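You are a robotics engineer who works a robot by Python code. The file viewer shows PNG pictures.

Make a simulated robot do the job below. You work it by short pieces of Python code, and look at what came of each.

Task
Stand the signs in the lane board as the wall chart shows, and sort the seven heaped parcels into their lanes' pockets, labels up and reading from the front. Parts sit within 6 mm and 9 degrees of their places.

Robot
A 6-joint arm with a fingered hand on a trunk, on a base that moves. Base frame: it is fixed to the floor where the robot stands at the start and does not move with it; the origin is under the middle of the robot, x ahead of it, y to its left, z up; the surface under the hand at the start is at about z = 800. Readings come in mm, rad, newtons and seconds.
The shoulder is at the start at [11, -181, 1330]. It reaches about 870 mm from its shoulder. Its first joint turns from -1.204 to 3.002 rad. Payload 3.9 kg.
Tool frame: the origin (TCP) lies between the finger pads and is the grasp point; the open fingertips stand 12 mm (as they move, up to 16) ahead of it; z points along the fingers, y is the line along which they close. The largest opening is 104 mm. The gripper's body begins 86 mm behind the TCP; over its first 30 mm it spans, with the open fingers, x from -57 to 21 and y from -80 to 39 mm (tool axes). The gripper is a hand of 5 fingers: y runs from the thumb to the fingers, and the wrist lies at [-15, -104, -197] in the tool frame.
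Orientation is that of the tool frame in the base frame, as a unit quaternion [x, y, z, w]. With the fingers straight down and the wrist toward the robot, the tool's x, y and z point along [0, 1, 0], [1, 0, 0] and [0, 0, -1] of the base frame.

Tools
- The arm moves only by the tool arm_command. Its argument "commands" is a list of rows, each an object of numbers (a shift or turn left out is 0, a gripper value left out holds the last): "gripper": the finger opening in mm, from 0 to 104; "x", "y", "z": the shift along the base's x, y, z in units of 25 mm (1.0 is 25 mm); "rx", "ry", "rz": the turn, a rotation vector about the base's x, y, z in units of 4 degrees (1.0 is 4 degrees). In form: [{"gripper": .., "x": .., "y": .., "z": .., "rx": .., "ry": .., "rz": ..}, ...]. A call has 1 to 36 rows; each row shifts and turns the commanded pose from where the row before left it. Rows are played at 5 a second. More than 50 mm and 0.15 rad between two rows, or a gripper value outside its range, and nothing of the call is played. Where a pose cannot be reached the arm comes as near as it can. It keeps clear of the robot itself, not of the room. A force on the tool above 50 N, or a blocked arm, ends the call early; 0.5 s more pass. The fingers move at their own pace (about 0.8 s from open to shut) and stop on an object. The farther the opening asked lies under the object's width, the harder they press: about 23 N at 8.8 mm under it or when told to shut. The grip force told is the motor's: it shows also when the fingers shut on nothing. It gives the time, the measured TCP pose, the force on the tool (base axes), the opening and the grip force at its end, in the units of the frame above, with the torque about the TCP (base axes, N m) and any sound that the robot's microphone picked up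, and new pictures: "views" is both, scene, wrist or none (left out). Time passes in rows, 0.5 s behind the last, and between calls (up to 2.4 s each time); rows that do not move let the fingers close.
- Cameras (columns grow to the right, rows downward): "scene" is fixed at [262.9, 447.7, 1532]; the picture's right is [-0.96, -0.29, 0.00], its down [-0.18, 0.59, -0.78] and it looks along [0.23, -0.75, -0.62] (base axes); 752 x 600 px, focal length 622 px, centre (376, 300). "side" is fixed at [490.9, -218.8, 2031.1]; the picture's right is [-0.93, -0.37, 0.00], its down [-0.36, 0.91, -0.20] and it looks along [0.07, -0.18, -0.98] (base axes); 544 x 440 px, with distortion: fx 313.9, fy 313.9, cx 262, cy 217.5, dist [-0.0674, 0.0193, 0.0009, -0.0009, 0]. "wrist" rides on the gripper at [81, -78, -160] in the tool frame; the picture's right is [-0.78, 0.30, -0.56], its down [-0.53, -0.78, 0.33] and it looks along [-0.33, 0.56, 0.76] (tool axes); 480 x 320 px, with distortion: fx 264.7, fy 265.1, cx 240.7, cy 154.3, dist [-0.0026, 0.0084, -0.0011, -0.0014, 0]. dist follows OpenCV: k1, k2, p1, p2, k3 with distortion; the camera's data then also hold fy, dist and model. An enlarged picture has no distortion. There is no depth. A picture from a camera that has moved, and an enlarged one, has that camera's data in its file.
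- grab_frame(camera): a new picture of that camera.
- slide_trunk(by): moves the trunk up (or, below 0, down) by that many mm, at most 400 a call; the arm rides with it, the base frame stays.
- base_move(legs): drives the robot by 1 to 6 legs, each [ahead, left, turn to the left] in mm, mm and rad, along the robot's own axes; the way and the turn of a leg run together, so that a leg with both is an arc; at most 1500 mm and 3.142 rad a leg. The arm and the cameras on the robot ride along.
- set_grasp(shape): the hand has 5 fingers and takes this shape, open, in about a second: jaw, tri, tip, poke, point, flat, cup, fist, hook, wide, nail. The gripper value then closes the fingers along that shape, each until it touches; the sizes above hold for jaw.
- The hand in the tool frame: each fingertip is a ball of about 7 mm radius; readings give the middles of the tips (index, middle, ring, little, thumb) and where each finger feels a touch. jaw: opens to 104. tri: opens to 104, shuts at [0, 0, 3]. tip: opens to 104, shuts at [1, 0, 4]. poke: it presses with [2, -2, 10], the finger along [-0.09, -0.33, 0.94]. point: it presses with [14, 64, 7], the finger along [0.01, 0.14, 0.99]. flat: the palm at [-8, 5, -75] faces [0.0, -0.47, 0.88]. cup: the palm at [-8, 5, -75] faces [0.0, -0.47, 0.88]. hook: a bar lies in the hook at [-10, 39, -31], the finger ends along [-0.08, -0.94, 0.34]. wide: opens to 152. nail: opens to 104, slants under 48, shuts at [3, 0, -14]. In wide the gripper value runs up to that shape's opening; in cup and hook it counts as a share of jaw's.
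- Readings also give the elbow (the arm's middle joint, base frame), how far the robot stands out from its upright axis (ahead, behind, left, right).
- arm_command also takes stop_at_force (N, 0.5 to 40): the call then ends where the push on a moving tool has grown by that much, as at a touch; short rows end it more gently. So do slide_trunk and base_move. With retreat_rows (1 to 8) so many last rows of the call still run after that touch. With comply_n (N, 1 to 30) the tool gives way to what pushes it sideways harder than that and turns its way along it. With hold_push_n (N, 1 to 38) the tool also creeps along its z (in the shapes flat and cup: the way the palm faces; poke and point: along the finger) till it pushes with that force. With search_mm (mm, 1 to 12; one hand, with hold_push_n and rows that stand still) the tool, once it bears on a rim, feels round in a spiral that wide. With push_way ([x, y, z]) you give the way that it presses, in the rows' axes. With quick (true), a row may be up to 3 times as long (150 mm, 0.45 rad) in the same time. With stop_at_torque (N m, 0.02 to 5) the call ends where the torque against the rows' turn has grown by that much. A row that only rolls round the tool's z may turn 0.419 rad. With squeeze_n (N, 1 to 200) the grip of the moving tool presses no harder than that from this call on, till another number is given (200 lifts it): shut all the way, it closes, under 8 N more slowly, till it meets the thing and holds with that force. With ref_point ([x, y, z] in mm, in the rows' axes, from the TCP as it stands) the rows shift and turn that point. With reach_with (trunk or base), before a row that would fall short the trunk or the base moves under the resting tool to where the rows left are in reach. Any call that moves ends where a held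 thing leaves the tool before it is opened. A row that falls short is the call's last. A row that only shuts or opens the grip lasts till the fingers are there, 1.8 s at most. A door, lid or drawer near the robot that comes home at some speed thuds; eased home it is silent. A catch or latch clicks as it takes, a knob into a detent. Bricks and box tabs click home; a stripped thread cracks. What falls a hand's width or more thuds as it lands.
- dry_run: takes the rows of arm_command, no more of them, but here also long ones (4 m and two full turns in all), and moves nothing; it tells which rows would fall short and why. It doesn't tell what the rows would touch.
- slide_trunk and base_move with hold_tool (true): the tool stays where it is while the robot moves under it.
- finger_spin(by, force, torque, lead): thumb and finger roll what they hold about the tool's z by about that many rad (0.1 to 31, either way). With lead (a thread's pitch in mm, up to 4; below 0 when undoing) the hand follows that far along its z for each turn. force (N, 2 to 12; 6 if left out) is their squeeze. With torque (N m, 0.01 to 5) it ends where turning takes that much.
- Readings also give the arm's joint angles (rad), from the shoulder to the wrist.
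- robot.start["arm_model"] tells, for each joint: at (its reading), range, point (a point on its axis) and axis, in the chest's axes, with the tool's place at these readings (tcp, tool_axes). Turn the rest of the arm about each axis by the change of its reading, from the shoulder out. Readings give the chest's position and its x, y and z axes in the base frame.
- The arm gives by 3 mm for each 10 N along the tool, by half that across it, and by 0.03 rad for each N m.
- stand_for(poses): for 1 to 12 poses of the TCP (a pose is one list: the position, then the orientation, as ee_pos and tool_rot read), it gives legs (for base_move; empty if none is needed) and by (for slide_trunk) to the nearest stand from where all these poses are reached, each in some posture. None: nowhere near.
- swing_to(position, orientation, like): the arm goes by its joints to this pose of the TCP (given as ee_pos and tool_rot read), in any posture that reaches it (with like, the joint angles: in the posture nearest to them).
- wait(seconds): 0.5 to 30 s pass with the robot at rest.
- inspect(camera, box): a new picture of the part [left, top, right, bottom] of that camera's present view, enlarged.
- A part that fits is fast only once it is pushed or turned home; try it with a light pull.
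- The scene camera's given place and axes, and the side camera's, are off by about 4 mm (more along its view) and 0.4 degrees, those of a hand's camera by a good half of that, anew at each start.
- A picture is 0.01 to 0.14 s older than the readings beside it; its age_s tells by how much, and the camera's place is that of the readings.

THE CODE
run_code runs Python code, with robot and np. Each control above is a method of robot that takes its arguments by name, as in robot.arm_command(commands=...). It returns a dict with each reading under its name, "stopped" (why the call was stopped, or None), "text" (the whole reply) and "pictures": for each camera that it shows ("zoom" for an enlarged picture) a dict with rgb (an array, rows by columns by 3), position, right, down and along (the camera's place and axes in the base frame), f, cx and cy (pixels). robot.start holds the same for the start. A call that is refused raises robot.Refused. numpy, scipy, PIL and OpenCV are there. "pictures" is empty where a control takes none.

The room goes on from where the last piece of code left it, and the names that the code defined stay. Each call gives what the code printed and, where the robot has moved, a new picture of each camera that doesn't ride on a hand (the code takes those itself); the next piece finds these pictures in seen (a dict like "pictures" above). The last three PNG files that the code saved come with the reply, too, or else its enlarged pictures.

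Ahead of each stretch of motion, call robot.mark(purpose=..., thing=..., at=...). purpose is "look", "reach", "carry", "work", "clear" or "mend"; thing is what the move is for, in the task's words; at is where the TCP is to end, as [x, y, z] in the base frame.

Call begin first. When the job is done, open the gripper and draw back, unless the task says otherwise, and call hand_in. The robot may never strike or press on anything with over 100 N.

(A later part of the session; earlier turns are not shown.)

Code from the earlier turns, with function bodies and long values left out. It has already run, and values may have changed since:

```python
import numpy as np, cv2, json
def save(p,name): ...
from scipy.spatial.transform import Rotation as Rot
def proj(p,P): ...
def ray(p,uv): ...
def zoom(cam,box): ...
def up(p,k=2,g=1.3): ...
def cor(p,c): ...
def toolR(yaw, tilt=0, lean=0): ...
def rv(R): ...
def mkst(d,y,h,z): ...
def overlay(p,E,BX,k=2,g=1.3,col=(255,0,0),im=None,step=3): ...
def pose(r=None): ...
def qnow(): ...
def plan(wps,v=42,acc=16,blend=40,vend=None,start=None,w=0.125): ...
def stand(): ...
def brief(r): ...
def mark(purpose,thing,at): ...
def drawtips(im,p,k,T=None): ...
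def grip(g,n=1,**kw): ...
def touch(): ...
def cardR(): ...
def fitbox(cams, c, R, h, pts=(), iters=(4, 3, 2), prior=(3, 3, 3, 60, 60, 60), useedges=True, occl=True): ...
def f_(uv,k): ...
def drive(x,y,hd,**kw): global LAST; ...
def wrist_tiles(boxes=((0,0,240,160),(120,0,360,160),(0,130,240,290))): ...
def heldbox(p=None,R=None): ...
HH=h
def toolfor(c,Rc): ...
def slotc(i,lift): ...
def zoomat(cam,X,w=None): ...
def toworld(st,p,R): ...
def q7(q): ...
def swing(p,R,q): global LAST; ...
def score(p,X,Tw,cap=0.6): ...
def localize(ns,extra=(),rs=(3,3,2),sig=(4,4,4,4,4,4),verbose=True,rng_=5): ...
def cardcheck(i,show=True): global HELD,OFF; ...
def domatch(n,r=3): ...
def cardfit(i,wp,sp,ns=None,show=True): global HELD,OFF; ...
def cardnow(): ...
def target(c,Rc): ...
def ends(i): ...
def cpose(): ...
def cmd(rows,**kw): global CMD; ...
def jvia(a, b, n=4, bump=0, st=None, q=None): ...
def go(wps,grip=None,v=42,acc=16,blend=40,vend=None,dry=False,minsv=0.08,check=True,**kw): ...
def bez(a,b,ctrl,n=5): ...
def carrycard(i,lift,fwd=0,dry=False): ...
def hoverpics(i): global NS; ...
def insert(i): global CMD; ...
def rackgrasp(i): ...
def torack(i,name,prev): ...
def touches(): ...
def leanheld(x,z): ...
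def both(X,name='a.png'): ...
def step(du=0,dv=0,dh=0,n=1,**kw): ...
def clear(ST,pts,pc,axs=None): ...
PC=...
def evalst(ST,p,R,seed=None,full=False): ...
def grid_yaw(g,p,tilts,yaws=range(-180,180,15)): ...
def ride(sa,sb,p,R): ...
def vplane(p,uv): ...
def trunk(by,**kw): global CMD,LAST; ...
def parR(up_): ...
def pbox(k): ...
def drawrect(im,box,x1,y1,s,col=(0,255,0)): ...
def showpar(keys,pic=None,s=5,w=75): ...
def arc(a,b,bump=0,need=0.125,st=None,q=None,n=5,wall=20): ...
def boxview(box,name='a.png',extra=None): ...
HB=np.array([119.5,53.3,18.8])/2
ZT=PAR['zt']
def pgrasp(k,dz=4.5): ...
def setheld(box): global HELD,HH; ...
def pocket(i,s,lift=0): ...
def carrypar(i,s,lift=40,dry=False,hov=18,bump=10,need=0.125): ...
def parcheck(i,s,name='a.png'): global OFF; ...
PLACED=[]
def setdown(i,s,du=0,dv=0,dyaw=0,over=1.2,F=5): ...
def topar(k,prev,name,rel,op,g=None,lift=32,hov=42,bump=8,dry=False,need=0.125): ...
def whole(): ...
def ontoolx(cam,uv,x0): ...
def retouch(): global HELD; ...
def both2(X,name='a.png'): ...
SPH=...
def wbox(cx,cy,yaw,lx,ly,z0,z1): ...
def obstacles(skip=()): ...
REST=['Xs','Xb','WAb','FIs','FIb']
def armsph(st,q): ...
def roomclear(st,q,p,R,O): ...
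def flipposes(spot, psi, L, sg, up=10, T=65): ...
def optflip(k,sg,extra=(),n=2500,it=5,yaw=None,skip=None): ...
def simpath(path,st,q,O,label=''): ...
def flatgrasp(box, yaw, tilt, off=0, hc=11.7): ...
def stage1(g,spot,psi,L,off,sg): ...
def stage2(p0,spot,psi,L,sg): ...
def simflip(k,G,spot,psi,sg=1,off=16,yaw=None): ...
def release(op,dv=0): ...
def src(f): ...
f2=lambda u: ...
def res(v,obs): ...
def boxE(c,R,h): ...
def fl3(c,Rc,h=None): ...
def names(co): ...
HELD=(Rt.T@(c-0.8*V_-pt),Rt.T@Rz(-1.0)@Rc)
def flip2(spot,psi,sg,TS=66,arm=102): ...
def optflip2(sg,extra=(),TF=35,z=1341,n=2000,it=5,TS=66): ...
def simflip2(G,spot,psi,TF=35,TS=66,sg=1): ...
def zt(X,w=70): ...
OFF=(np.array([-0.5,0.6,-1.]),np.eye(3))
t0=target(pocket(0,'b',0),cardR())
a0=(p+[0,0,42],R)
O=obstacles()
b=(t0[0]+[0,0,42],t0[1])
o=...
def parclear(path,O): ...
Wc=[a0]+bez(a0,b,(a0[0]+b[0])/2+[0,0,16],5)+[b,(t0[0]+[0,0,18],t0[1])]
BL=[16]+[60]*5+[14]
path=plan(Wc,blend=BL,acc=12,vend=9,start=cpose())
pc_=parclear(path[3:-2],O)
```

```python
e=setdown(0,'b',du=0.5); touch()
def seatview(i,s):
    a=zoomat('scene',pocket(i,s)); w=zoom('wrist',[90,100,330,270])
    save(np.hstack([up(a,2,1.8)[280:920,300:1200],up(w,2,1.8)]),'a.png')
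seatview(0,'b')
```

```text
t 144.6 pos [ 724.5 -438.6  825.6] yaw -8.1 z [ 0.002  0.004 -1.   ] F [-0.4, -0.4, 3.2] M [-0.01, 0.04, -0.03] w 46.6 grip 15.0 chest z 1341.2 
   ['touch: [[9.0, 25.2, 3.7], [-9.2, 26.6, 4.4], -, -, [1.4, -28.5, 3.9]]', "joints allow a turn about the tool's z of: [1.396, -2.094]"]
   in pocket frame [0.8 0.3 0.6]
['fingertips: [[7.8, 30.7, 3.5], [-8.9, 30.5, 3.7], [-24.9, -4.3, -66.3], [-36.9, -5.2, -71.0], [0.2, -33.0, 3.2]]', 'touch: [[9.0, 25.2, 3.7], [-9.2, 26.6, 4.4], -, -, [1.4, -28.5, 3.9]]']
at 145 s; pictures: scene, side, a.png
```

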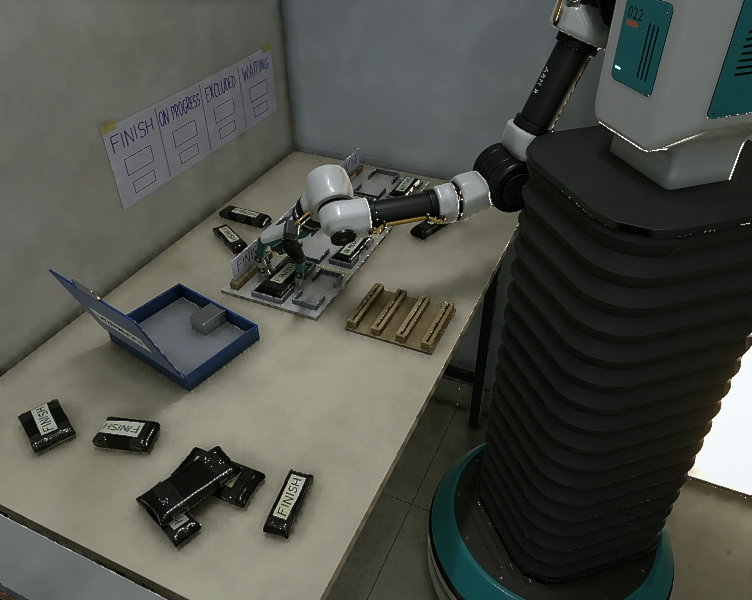

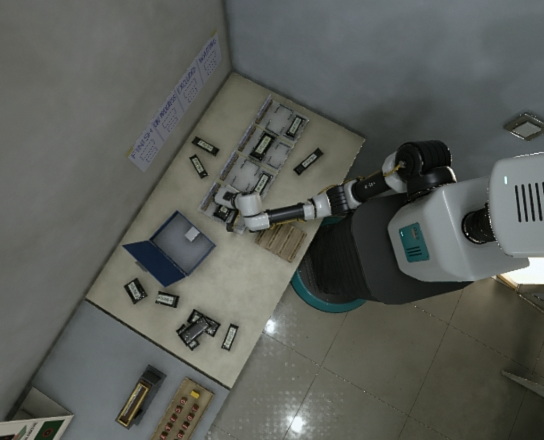

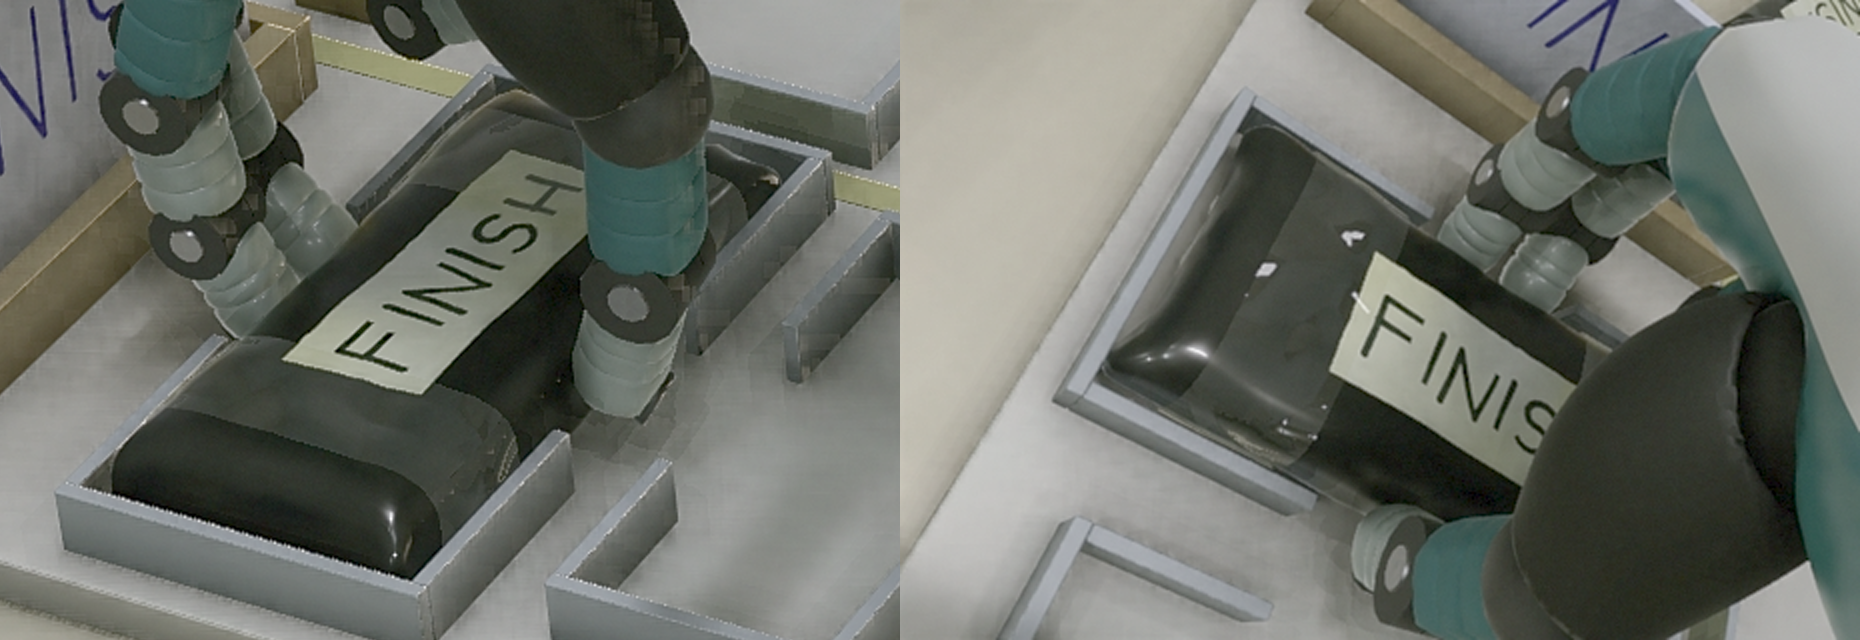

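```python
PLACED.append((pocket(0,'b'),cardR(),HB))
G6=(392,-322,53,1341); S6=np.array(mkst(*G6)); SPOT=(630,-255); PS=45
simflip2(G6,SPOT,PS)
p,R=cpose(); up_=(p+[-14,8,68],R); r_=ride(stand(),S6,*up_); print(r_[0].round())
s0=stand()
for f in (0.1,0.25,0.5,0.75): 
    s=s0+(S6-s0)*f; x=ride(s0,s,*up_); print(x[0].round(),roomclear(s,qnow(),*x,obstacles()))
go([(p+[0,0,30],R),up_],blend=15,dry=True)
```

```text
stand [[ -20. -322.   53. 1341.]]
  big0 [2.36] [-0.    0.78  1.1   0.26 -0.81  1.03] jm 1.06 sv 0.31 col 119 wall 341 tab 131 en 0.000
  big1 [1.39] [-0.44  1.02  1.11  0.52 -0.5   1.16] jm 0.72 sv 0.18 col 157 wall 250 tab 131 en 0.000
  big1_r [-1.] [ 0.72  0.87  0.09  0.66 -1.72  3.  ] jm 0.00 sv 0.07 col 153 wall 383 tab 163 en 0.493
  FIs_r [-1.] [ 1.09  0.12  0.03  0.34 -0.49 -0.47] jm 0.00 sv 0.09 col 104 wall 573 tab 154 en 0.311
  small0_r [-1.] [ 0.6   0.7   0.53  0.79 -1.95 -2.83] jm 0.05 sv 0.06 col 123 wall 469 tab 149 en 0.302
  WAb [-1.] [ 0.83  0.22  0.53  0.63 -0.92 -0.9 ] jm 0.50 sv 0.10 col 77 wall 545 tab 141 en 0.162
   [1.46] [ 0.61  0.03  0.55 -0.91 -0.7   2.22] jm 0.43 sv 0.19 col 32 wall 542 tab 105 en 0.000
   [1.4] [ 0.08  0.16  1.34 -1.11 -0.97  0.22] jm 0.56 sv 0.35 col 18 wall 452 tab 136 en 0.000
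   [0.93] [ 0.08  0.13  1.51 -0.66 -1.03  0.1 ] jm 0.53 sv 0.39 col 9 wall 457 tab 158 en 0.000
   [2.25] [ 0.05  0.26  1.51 -0.04 -0.95  0.15] jm 0.66 sv 0.44 col 35 wall 429 tab 123 en 0.000
   [3.08] [ 0.03  0.48  1.49  0.4  -0.88  0.13] jm 0.88 sv 0.40 col 71 wall 388 tab 124 en 0.000
   [-1.] [ 1.02  0.25  0.03  0.05 -1.7   2.96] jm 0.00 sv 0.06 col 104 wall 555 tab 144 en 0.171
arc bow (1.8838399109366388, 0)
up n 20 err 0.000 sv 0.19 jm 0.42 col 3 wall 452 room 11 WAb 2 q [ 0.08  0.16  1.34 -1.11 -0.97  0.22]
lay n 10 err 0.000 sv 0.35 jm 0.53 col 9 wall 429 room 15 table 0 q [ 0.05  0.26  1.51 -0.04 -0.95  0.15]
[525. -97. 891.]
[ 695. -397.  891.] (62.078479886452456, 'signs', 2)
[ 670. -347.  891.] (65.71210320388337, 'board', 2)
[ 626. -262.  891.] (68.68834215060681, 'box', 2)
[ 577. -179.  891.] (91.32894242566908, 'table', 0)
track n=4 err 0.000 sv 0.43 jm 0.41 col -23 wall 308 tab 129 dq 0.08 q end [ 0.25  0.01  1.52 -0.42 -1.29  0.75]
every row is in reach [0.43 0.44 0.46 0.48 0.48]
at 145 s; pictures: scene, side
```

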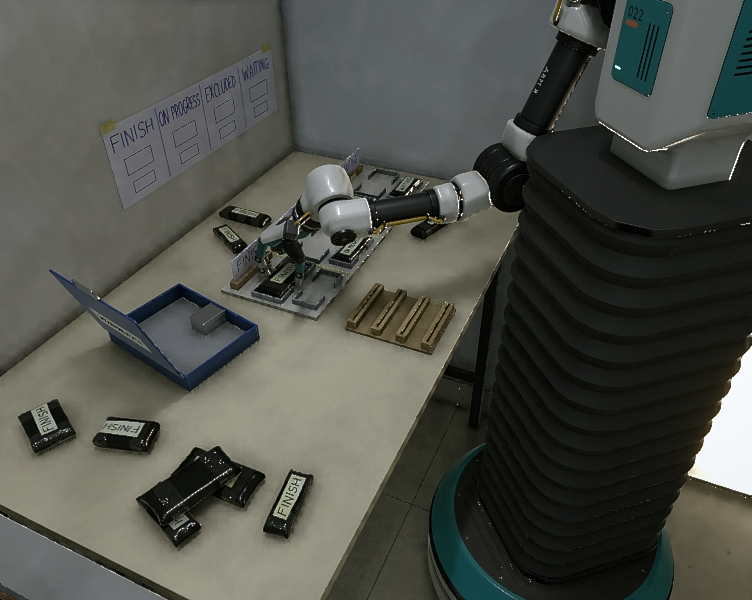

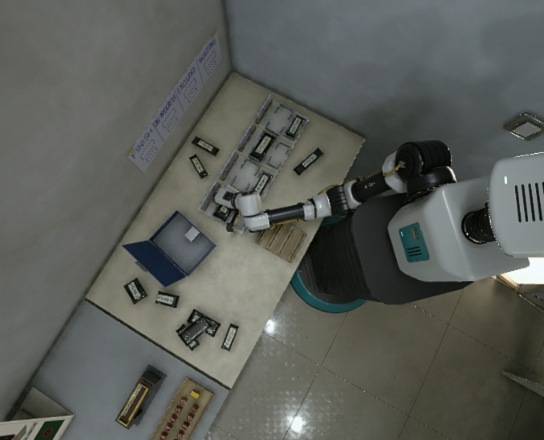

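```python
G6=(390,-328,55,1341); S6=np.array(mkst(*G6)); SPOT=(632,-252); PS=42
p,R=cpose(); mark('clear','big FINISH parcel',p+[0,0,62]); grip(62)
go([(p+[0,0,30],R),(p+[-5,0,62],R)],blend=15)
yX=PC['Xb'][3]; pk=(pbox('Xb')[0]-42*toolR(yX)[:,0]+[0,0,4],toolR(yX,-35))
mark('reach','big face-down parcel',pk[0])
drive(*S6[:3]); CMD=None
r=robot.set_grasp(shape='tip'); LAST=r; brief(r); touch()
save(showpar(['Xb','WAb','FIs'],s=4),'a.png'); save(up(zoom('wrist',[120,60,420,260]),2,1.8),'b.png')
```

```text
t 145.9 pos [ 723.2 -438.4  824.2] yaw -8.1 z [ 0.003  0.003 -1.   ] F [-1.5, 0.2, 0.1] M [-0.02, -0.01, 0.01] w 61.8 grip 0.1 chest z 1341.2 
   ['mean force: [0.14, 0.07, 1.11]', "joints allow a turn about the tool's z of: [1.396, -2.094]"]
track n=3 err 0.000 sv 0.43 jm 0.44 col -13 wall 307 tab 129 dq 0.11 q end [ 0.26  0.04  1.5  -0.39 -1.27  0.76]
t 147.0 pos [ 718.4 -437.9  886.1] yaw -8.1 z [ 0.003  0.003 -1.   ] F [0.3, -0.5, 0.0] M [0.02, 0.0, -0.02] w 61.8 grip 0.0 chest z 1341.2 
   ["joints allow a turn about the tool's z of: [1.745, -2.618]"]
   miss [-1.4  1.4  1.1] [ 0.08 -0.11 -0.04]
t 149.2 pos [524.7 -86.6 885.7] yaw 12.8 z [ 0.001  0.004 -1.   ] F [0.0, -0.7, -1.0] M [-0.02, -0.01, -0.05] w 61.8 grip 0.1 chest z 1342.1 
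   stand [ -20.6 -327.3   55.  1342.1] [-18.8, -327.9, 0.961]
t 150.1 pos [525.4 -87.1 885.9] yaw 12.8 z [ 0.001  0.004 -1.   ] F [-0.2, -0.3, -0.3] M [0.0, 0.03, 0.01] w 97.7 grip 0.1 chest z 1341.9 
['shape: tip', 'fingertips: [[0.9, 58.7, 2.2], [-9.1, -2.5, -42.3], [-25.3, -6.8, -55.8], [-36.4, -7.7, -62.2], [0.3, -59.0, 0.7]]']
at 150 s; pictures: scene, side, a.png, b.png
```

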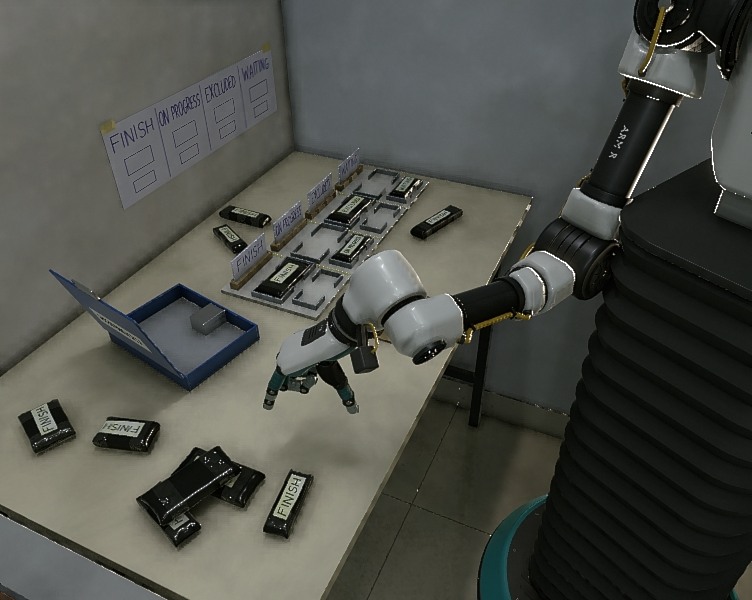

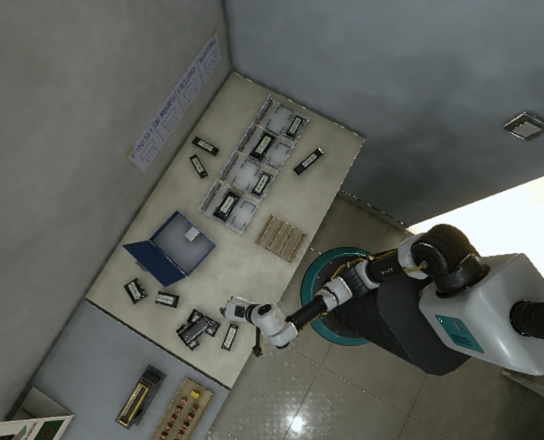

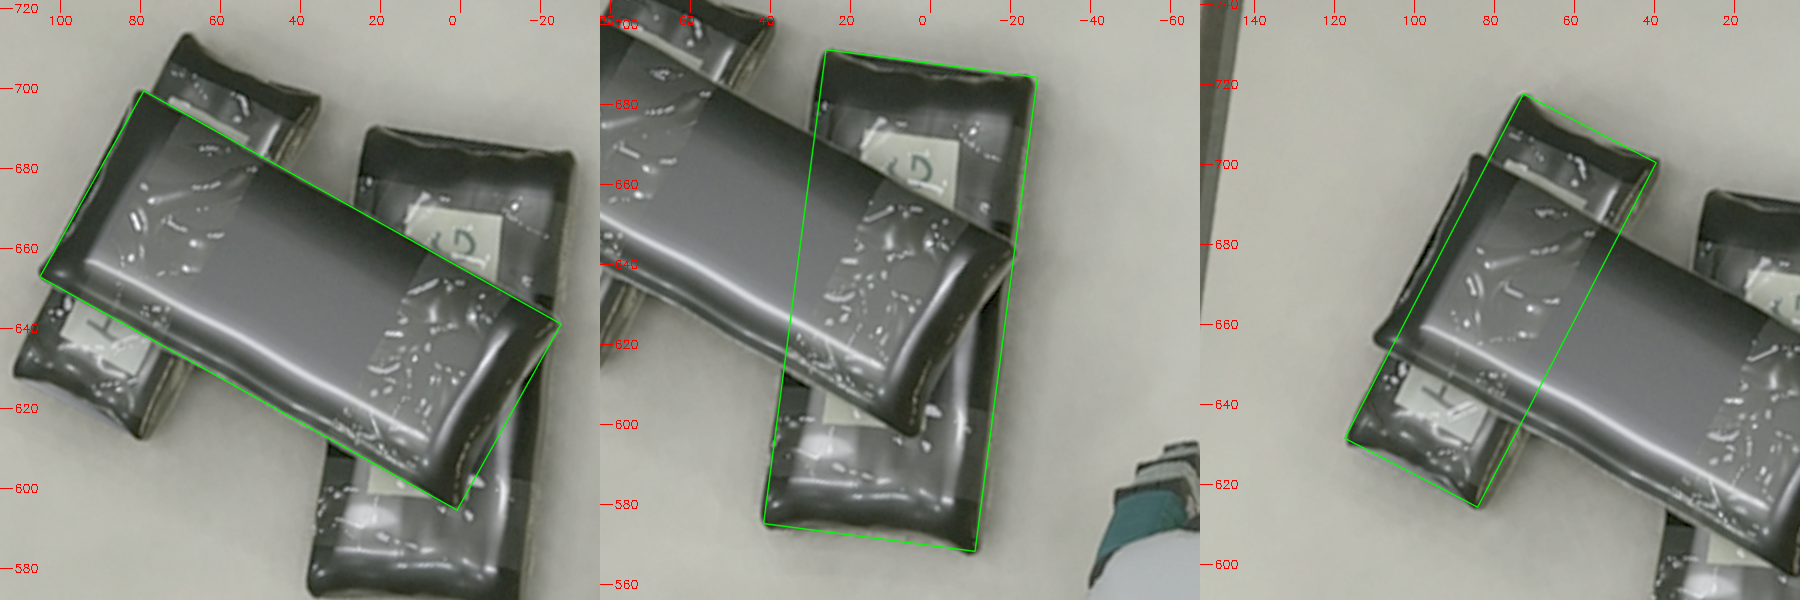

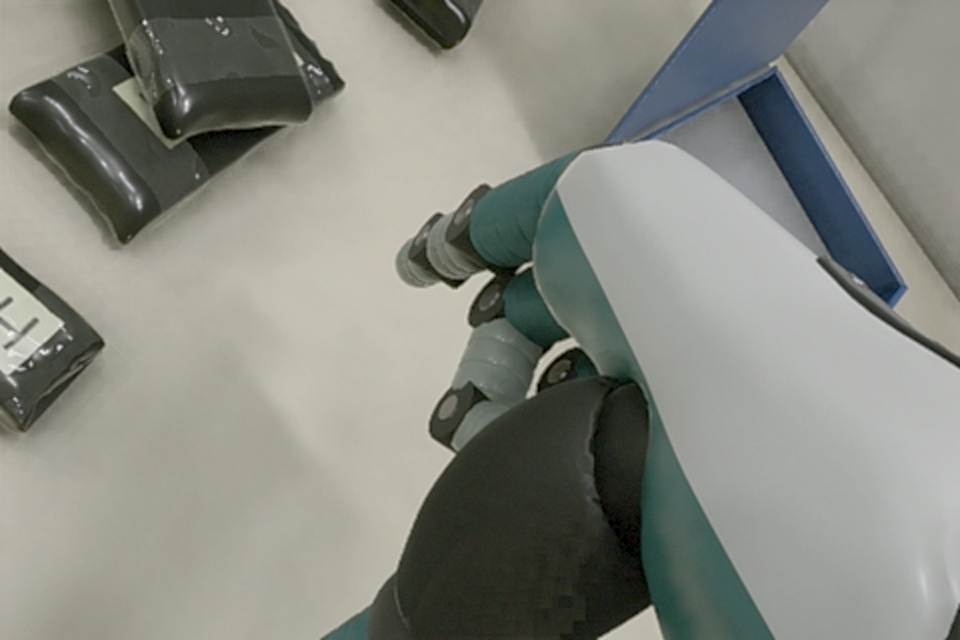

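```python
w=cor(zoom('wrist',[120,60,420,260]),'wrist'); p_,R_=pose()
for nm,u in (('DIP',(452,410)),('PIP',(490,300)),('iDIP',(428,240)),('iPIP',(468,217))):
    o,d=ray(w,f2(u)); o=R_.T@(o-p_); d=R_.T@d
    print(nm,[(o+d*(x-o[0])/d[0]).round(1) for x in ((-2,0) if nm[0]!='i' else (9,12))])
a=zoomat('scene',p_+[0,0,25]); save(drawtips(up(a,2,1.8),a,2),'a.png')
def spot3(X,p,k=2): return ((proj(p,p_+R_@np.array(X,float))+.5)*k).round()
print(spot3((0,0,0),a),spot3((0,0,-20),a),spot3((0,20,-20),a))
```

```text
DIP [array([ -2. ,   5.5, -31.1]), array([  0. ,   3.4, -34.4])]
PIP [array([ -2. ,  33.7, -33.5]), array([  0. ,  30.9, -36.7])]
iDIP [array([  9. ,  52.7, -15.8]), array([ 12. ,  47.2, -22.1])]
iPIP [array([  9. ,  51.5, -31.9]), array([ 12. ,  46. , -37.5])]
[769. 757.] [757. 636.] [583. 628.]
at 150 s; pictures: a.png
```

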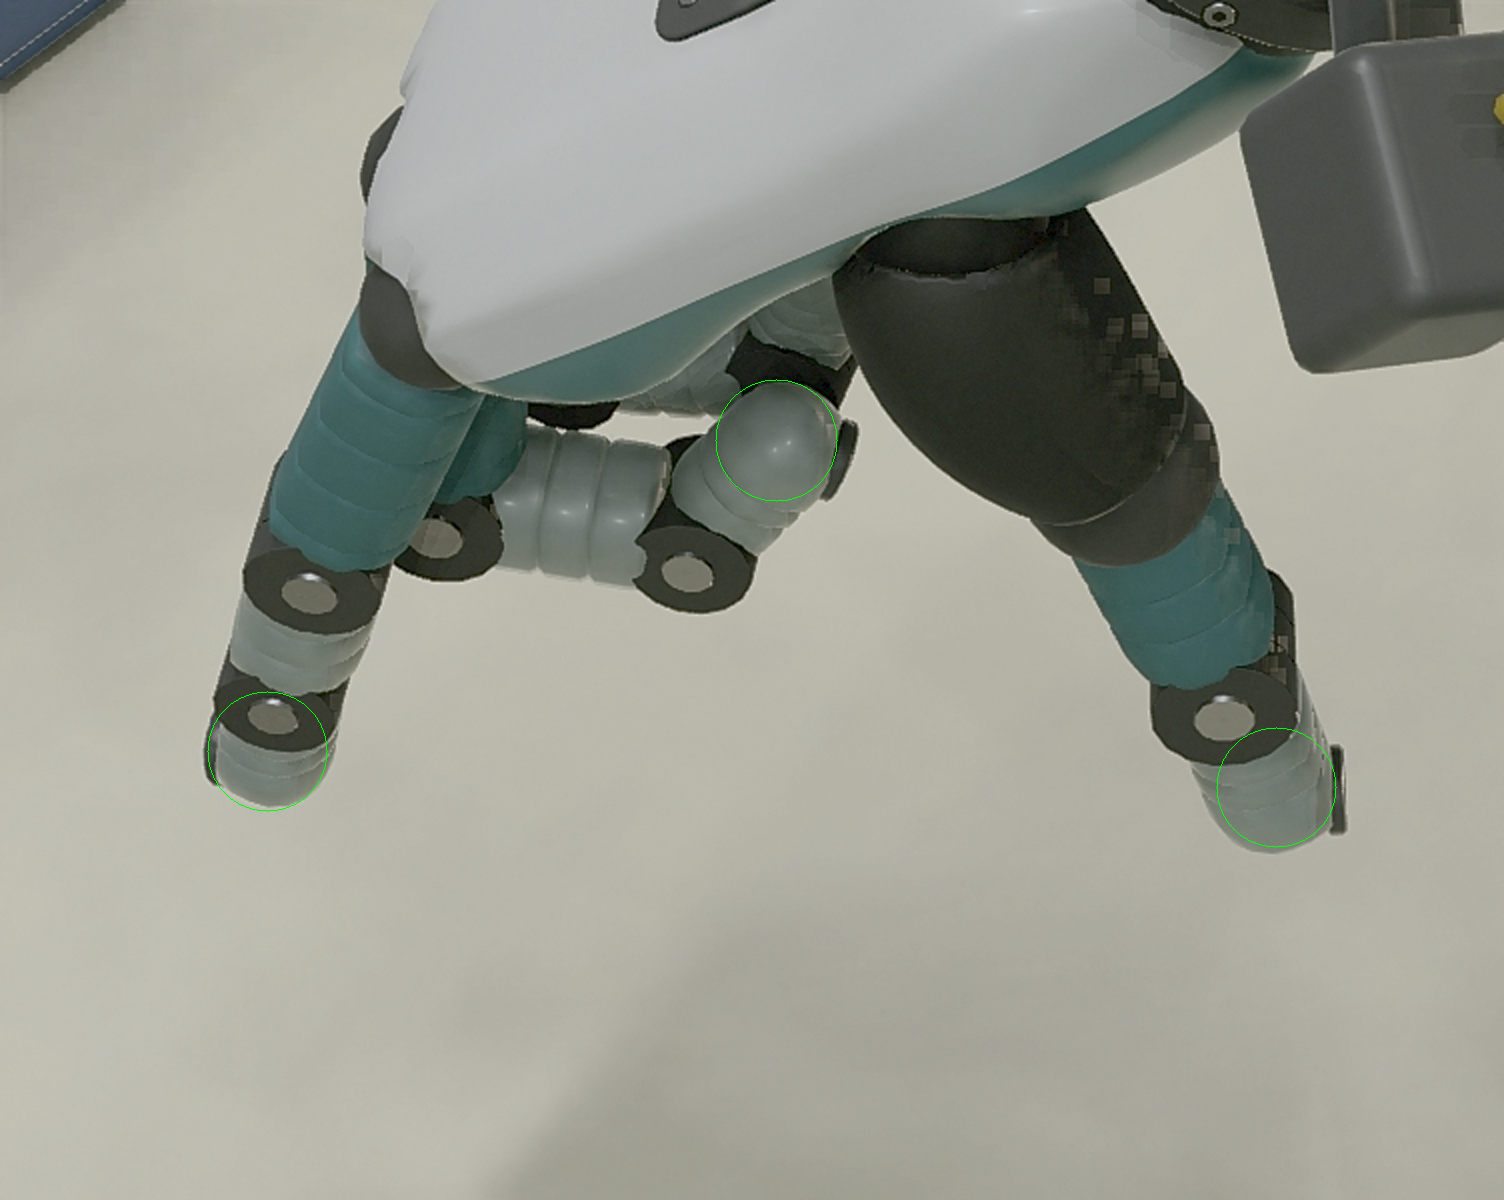

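```python
SPH_tri=SPH.copy(); SPH_tip=SPH.copy(); SPH_tip[0]=[4,44,-13,8]; SPH_tip[1]=[7,47,-35,9]; SPH_tip[2]=[-9,6,-29,8]; SPH_tip[3]=[-9,34,-32,9]; SPH=SPH_tip
Rk=toolR(yX,-35); pk=(pbox('Xb')[0]-42*toolR(yX)[:,0]-3.0*Rk[:,2]+[0,0,1.3],Rk); p,R=cpose()
b=(pk[0]+[0,0,44],Rk); Wc=arc((p,R),b,bump=4)+[b,pk]; BL=[60]*5+[14]
path=plan(Wc,blend=BL,vend=8,start=(p,R)); simpath(path,stand(),qnow(),obstacles(('Xb',)),'reach'); simpath(path[:-3],stand(),qnow(),obstacles(),'reach (with Xb)'); print(pk[0].round(1))
mark('reach','big face-down parcel',pk[0])
go(Wc,grip=lambda i,n,p:72,blend=BL,vend=8); touch(); boxview(pbox('Xb'))
```

```text
arc bow (-1.3416887202186818, 0)
reach n 12 err 0.000 sv 0.20 jm 0.43 col -16 wall 498 room 18 WAb 0 q [ 0.59  0.05  0.59 -0.88 -0.72  2.21]
reach (with Xb) n 9 err 0.000 sv 0.30 jm 0.43 col -16 wall 498 room 45 Xb 18 q [ 0.53  0.04  0.87 -0.73 -0.88  1.98]
[625.7   1.8 834.5]
track n=12 err 0.000 sv 0.20 jm 0.43 col -16 wall 498 tab 104 dq 0.17 q end [ 0.59  0.05  0.59 -0.88 -0.72  2.21]
t 153.1 pos [627.5   1.6 832.3] yaw -29.2 z [ 0.277  0.501 -0.82 ] F [0.1, -0.6, 0.3] M [0.0, -0.02, -0.04] w 73.2 grip 0.0 chest z 1340.7 
   ["joints allow a turn about the tool's z of: [0.524, -0.698]"]
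   miss [ 1.8 -0.2 -2.2] [ 0.01  0.2  -0.03]
['shape: tip', 'fingertips: [[0.0, 42.4, 3.3], [-9.2, -3.5, -46.3], [-25.3, -6.8, -55.8], [-36.4, -7.7, -62.2], [-0.1, -44.3, 2.3]]']
at 153 s; pictures: scene, side, a.png
```

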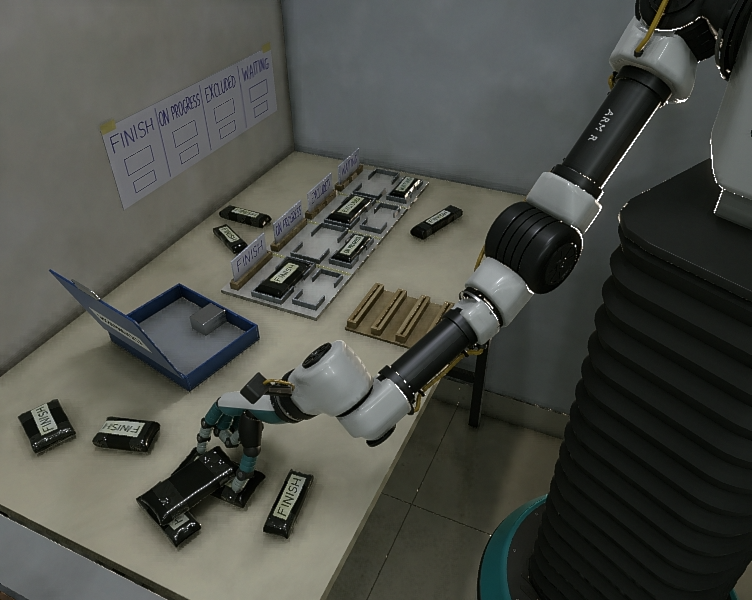

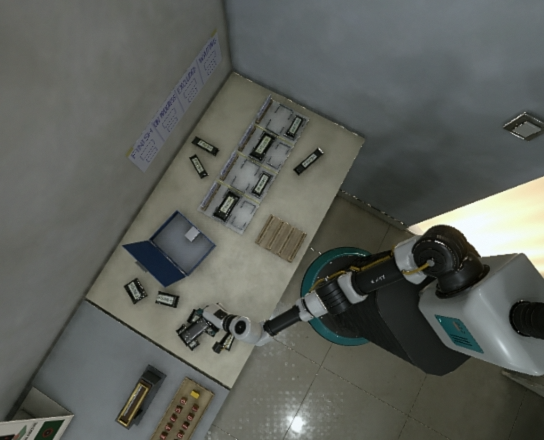

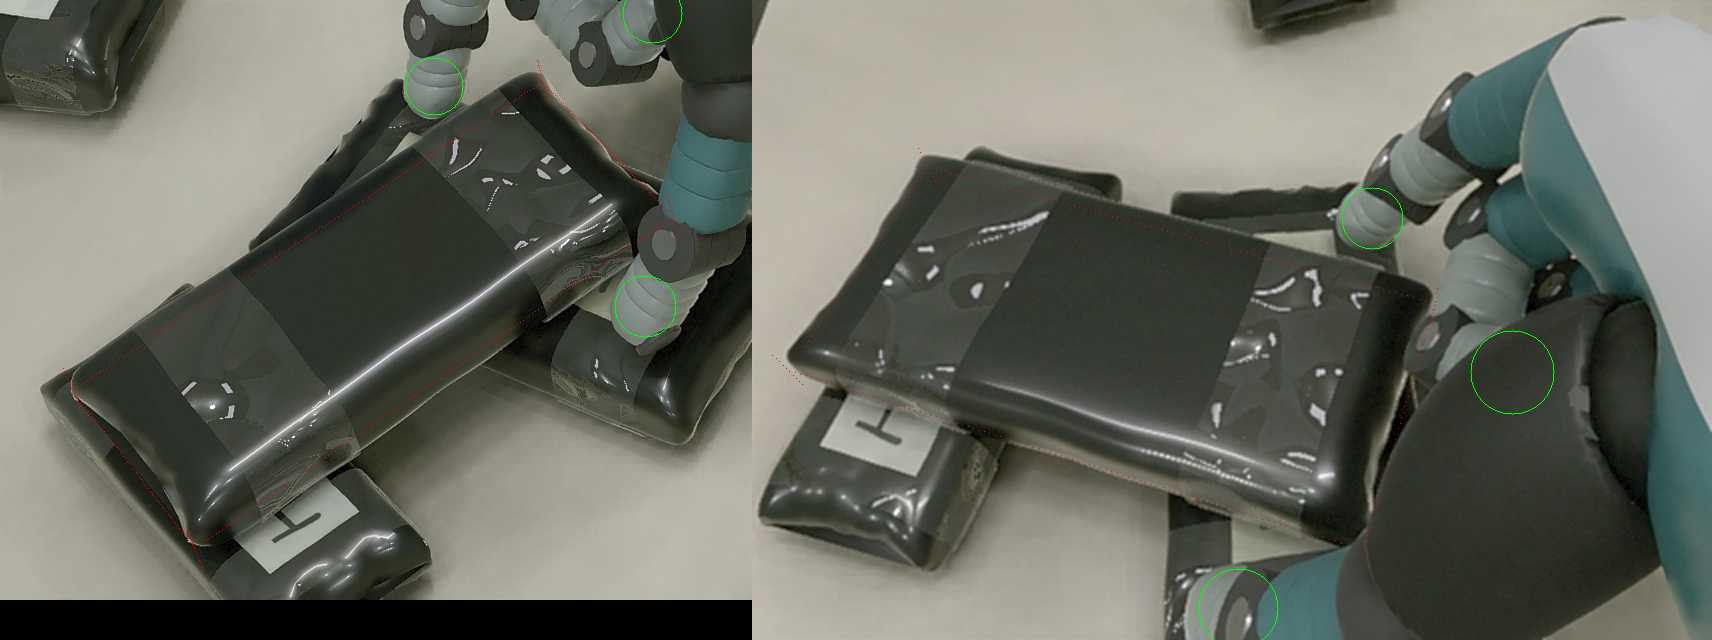

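```python
grip(0,squeeze_n=16); touch(); T_=touches(); p_,R_=pose()
OFF=(np.array([-0.3,-0.5,-0.9]),np.eye(3)); bx=pbox('Xb')
for j in (0,4): print(((p_+OFF[0]+R_@np.array(T_[j])-bx[0])@bx[1]).round(1))
boxview(bx)
```

```text
t 154.8 pos [627.7   1.6 832.5] yaw -29.1 z [ 0.277  0.501 -0.82 ] F [0.2, 0.9, -0.2] M [-0.01, -0.01, -0.01] w 47.5 grip 16.3 chest z 1340.7 
   ['mean force: [0.3, -0.03, 0.01]', 'touch: [[0.4, 26.8, 3.7], -, -, -, [-0.2, -27.0, 2.9]]', "joints allow a turn about the tool's z of: [0.524, -0.698]"]
['shape: tip', 'fingertips: [[0.7, 30.5, 4.9], [-9.7, -3.1, -52.5], [-24.8, -6.9, -61.4], [-35.2, -7.7, -66.9], [-0.8, -32.2, 3.5]]', 'touch: [[0.4, 26.8, 3.7], -, -, -, [-0.2, -27.0, 2.9]]']
[41.  28.7 -2. ]
[ 42.1 -25.1  -1.6]
at 155 s; pictures: scene, side, a.png
```

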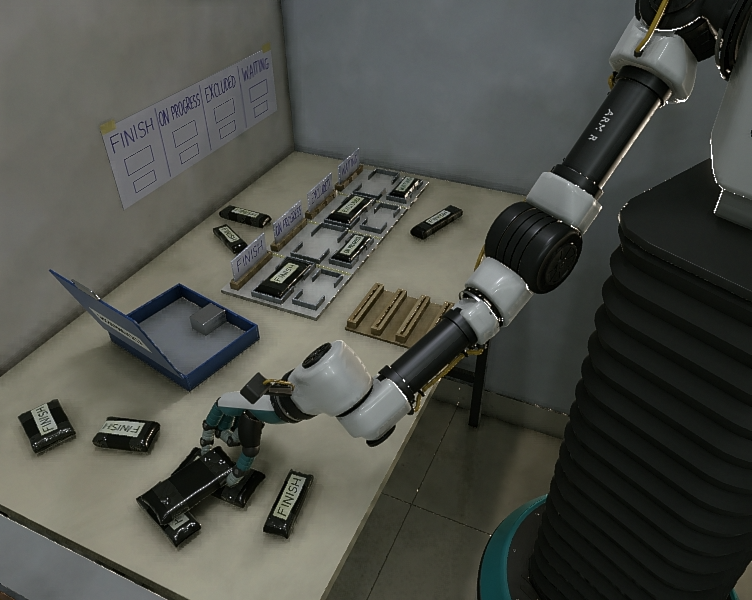

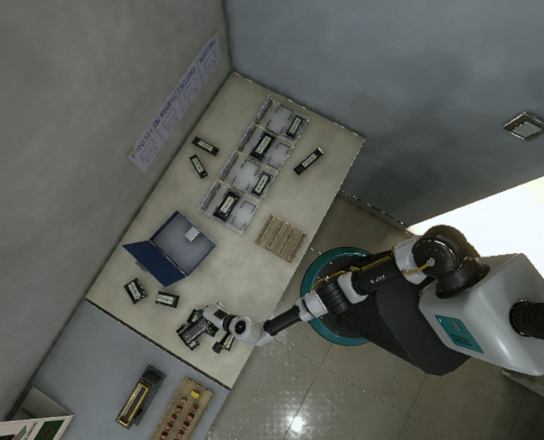

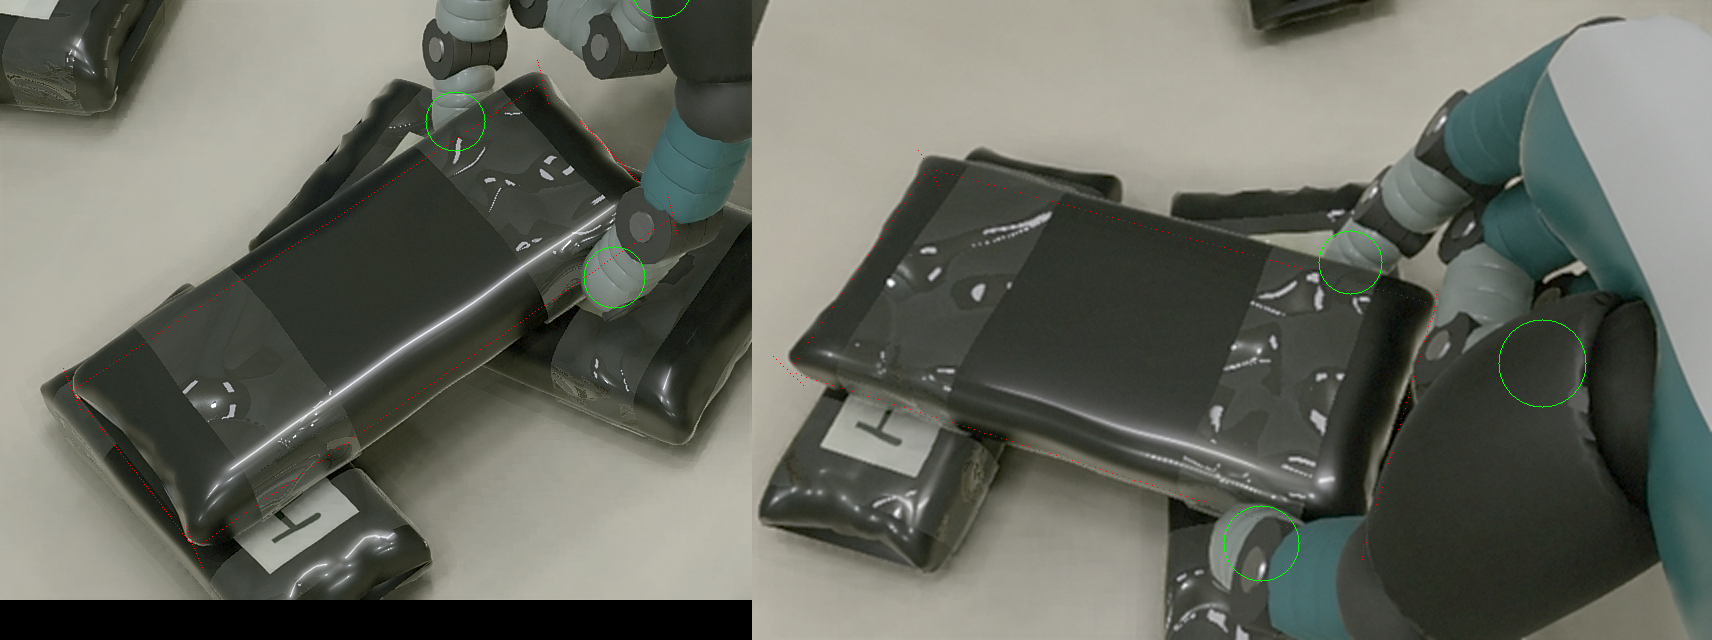

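```python
def setheld2(box):
    global HELD,HH
    p,R=pose(); p=p+OFF[0]; c,Rb,HH=box; cl=R.T@(c-p); t=touches(); cl[1]=(t[0][1]+t[4][1])/2; HELD=(cl,R.T@Rb)
setheld2(bx); REST.remove('Xb'); print(HELD)
F2=flip2(SPOT,PS,1,66,101); mark('carry','big face-down parcel (turn it over on the table)',F2[2][0])
p,R=cpose(); go([(p+[0,0,30],toolR(yX,-28))],acc=10,vend=10); touch()
c,Rc=cardnow(); boxview((c,Rc,HB))
```

```text
(array([35.20370925, -0.1       , 25.60248369]), array([[-0.82016421,  0.00059935,  0.57212787],
       [-0.00108884,  0.99999601, -0.00260846],
       [-0.57212715, -0.00276232, -0.82016029]]))
track n=4 err 0.000 sv 0.21 jm 0.44 col 31 wall 539 tab 104 dq 0.09 q end [ 0.62  0.03  0.71 -0.73 -0.92  1.95]
t 156.2 pos [626.    1.2 862.4] yaw -29.1 z [ 0.224  0.409 -0.885] F [-0.1, -0.4, -0.3] M [-0.06, 0.01, -0.01] w 46.2 grip 15.7 chest z 1340.7 
   ['touch: [[0.0, 27.0, 3.1], -, -, -, [0.2, -26.9, 3.2]]', "joints allow a turn about the tool's z of: [0.524, -1.047]"]
   miss [ 0.3 -0.6 -2.1] [-0.12  0.28  0.14]
['shape: tip', 'fingertips: [[-0.1, 30.9, 4.6], [-9.5, -2.1, -57.4], [-25.1, -5.4, -65.0], [-37.0, -6.2, -70.8], [-0.8, -32.2, 3.5]]', 'touch: [[0.0, 27.0, 3.1], -, -, -, [0.2, -26.9, 3.2]]']
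at 156 s; pictures: scene, side, a.png
```

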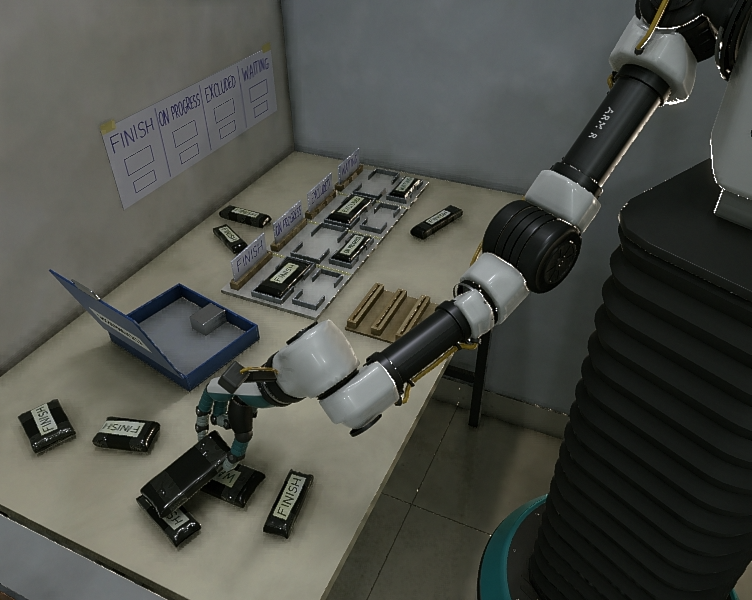

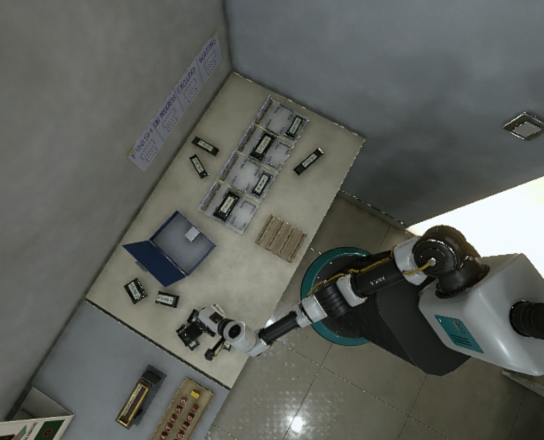

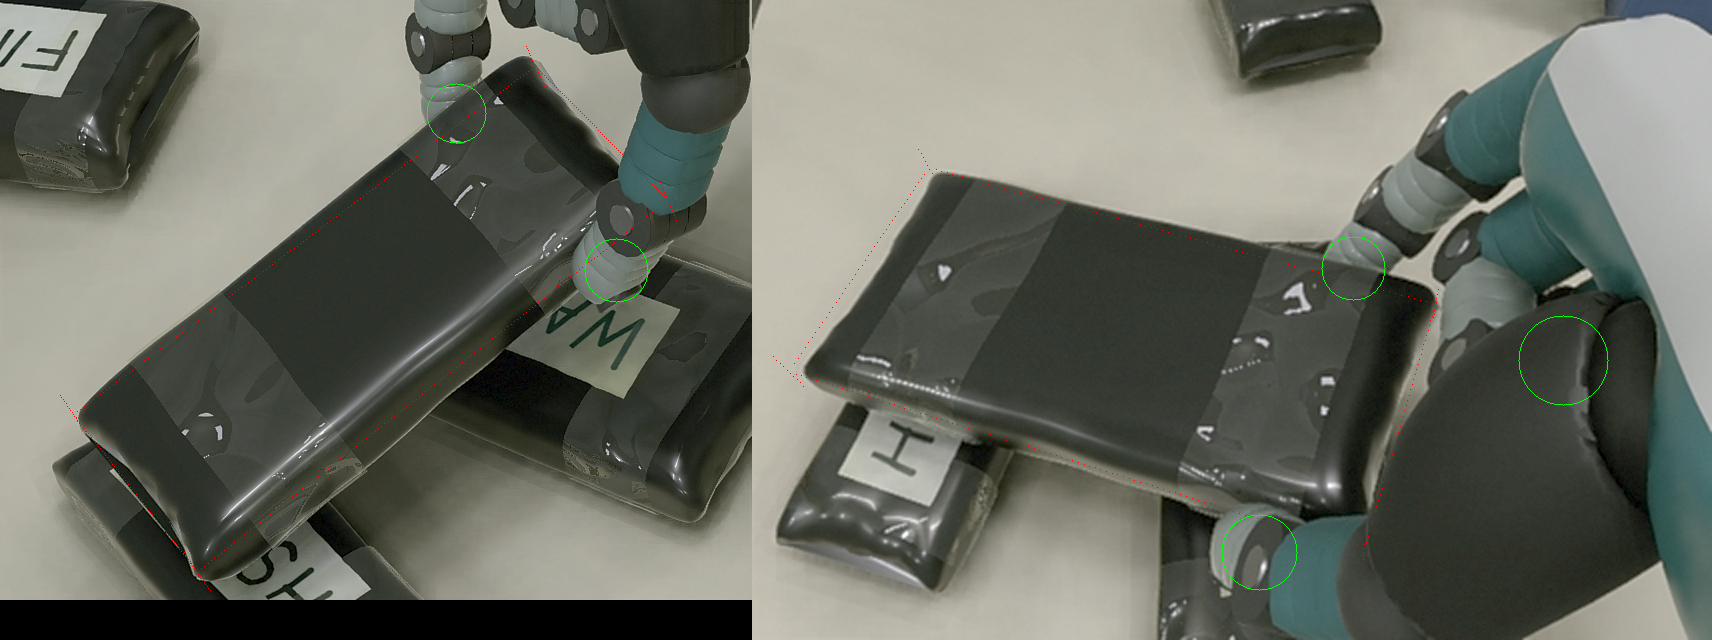

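```python
PIN=np.array([0,0,3.2])
def pivot(deg):
    global HELD
    M=Rot.from_euler('y',-deg,degrees=True).as_matrix(); HELD=(PIN+M@(HELD[0]-PIN),M@HELD[1])
pivot(3); print(HELD[0])
p,R=cpose(); b=(F2[0][0]+[0,0,14],F2[0][1]); ctrl=np.array([p[0]+5,p[1]-70,945.])
Wc=bez((p,R),b,ctrl,6)+[b]; O=obstacles(); O['table']=(np.array([650,-200,ZT-50.]),np.eye(3),np.array([300,500,50.]))
path=plan(Wc,blend=60,acc=12,vend=10,start=(p,R)); simpath(path,stand(),qnow(),obstacles(),'up')
print(parclear(path,O),parclear(path[4:],O),parclear(path[-2:],O)); H_=HELD; pivot(12); print(parclear(path[3:],O),parclear(path[6:],O)); HELD=H_
go(Wc,blend=60,acc=12,vend=10,dry=True)
```

```text
[33.98300838 -0.1        27.41420165]
up n 19 err 0.000 sv 0.27 jm 0.44 col 10 wall 462 room 49 WAb 0 q [ 0.11  0.17  1.35 -1.08 -1.06  0.21]
(2.8, 'WAb', 8) (2.8, 'WAb', 4) (16.4, 'table', 0)
(0.0, 'FIs', 0) (0.0, 'WAb', 0)
track n=19 err 0.000 sv 0.27 jm 0.44 col 10 wall 462 tab 146 dq 0.13 q end [ 0.11  0.17  1.35 -1.08 -1.06  0.21]
every row is in reach [0.27 0.27 0.28 0.3  0.31 0.33 0.34 0.35 0.36 0.37 0.37 0.38 0.39 0.39 0.39 0.39 0.38 0.38 0.38 0.37]
at 156 s; pictures: scene, side
```

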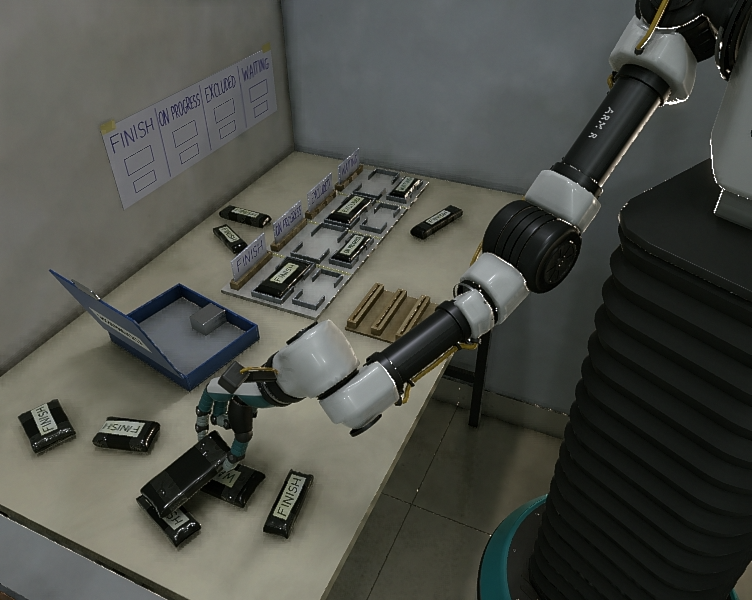

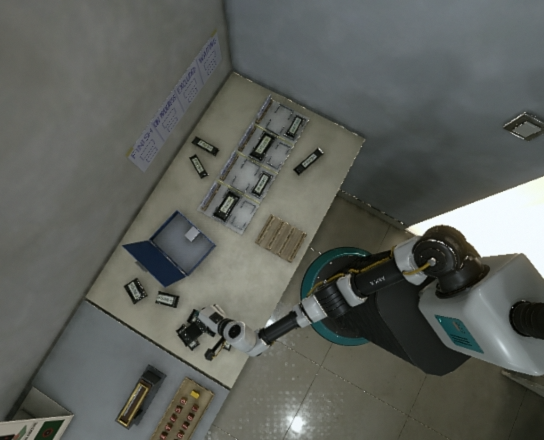

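```python
ctrl=np.array([p[0]+5,p[1]-50,985.]); wv=rv(b[1]@R.T)
Wc=[((1-t)**2*p+2*t*(1-t)*ctrl+t*t*b[0],Rot.from_rotvec(wv*t**1.25).as_matrix()@R) for t in np.arange(1,8)/8]+[b]
path=plan(Wc,blend=60,acc=12,vend=10,start=(p,R)); simpath(path,stand(),qnow(),obstacles(),'up')
r1=parclear(path[2:],O); print(r1,parclear(path[5:],O)); H_=HELD; pivot(12); r2=parclear(path[3:],O); print(r2); HELD=H_
assert r1[0]>12 and r2[0]>4
go(Wc,blend=60,acc=12,vend=10); touch(); c,Rc=cardnow(); print(c.round(1),Rc.round(2))
def fl4(c,Rc,h=None,box=(60,100,300,260)):
    h=HH if h is None else h
    w=cor(zoom('wrist',box),'wrist'); s_=zoomat('side',c); a=zoomat('scene',c); E=boxE(c,Rc,h); u=((proj(s_,c)+.5)*3).astype(int)
    save(np.hstack([overlay(w,E,[],2,1.8),overlay(s_,E,[],3,1.8)[u[1]-320:u[1]+320,u[0]-350:u[0]+350]]),'a.png'); save(overlay(a,E,[],1,1.8),'b.png'); return w,s_,a
w,s_,a=fl4(c,Rc)
```

```text
up n 19 err 0.000 sv 0.27 jm 0.44 col 11 wall 462 room 49 WAb 0 q [ 0.11  0.17  1.35 -1.08 -1.06  0.21]
(16.6, 'table', 17) (16.6, 'table', 14)
(12.7, 'FIs', 0)
track n=19 err 0.000 sv 0.27 jm 0.44 col 11 wall 462 tab 146 dq 0.14 q end [ 0.11  0.17  1.35 -1.08 -1.06  0.21]
t 160.3 pos [ 616.  -235.4  921.8] yaw 41.9 z [ 0.609 -0.679 -0.41 ] F [-0.6, 0.1, -0.4] M [0.03, 0.0, -0.02] w 46.2 grip 16.7 chest z 1339.8 
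   ['touch: [[-0.1, 27.7, 4.1], -, -, -, [-0.6, -27.0, 3.3]]', "joints allow a turn about the tool's z of: [1.396, -2.269]"]
   miss [ 0.7 -2.  -0.7] [ 0.09  0.18 -0.11]
['shape: tip', 'fingertips: [[0.1, 30.3, 3.7], [-9.5, -2.1, -57.4], [-25.3, -4.1, -65.5], [-37.1, -5.7, -71.0], [-1.0, -31.8, 3.4]]', 'touch: [[-0.1, 27.7, 4.1], -, -, -, [-0.6, -27.0, 3.3]]']
[ 623.  -244.3  878.7] [[-0.16  0.74 -0.65]
 [ 0.18  0.67  0.72]
 [ 0.97 -0.   -0.24]]
at 160 s; pictures: scene, side, a.png, b.png
```

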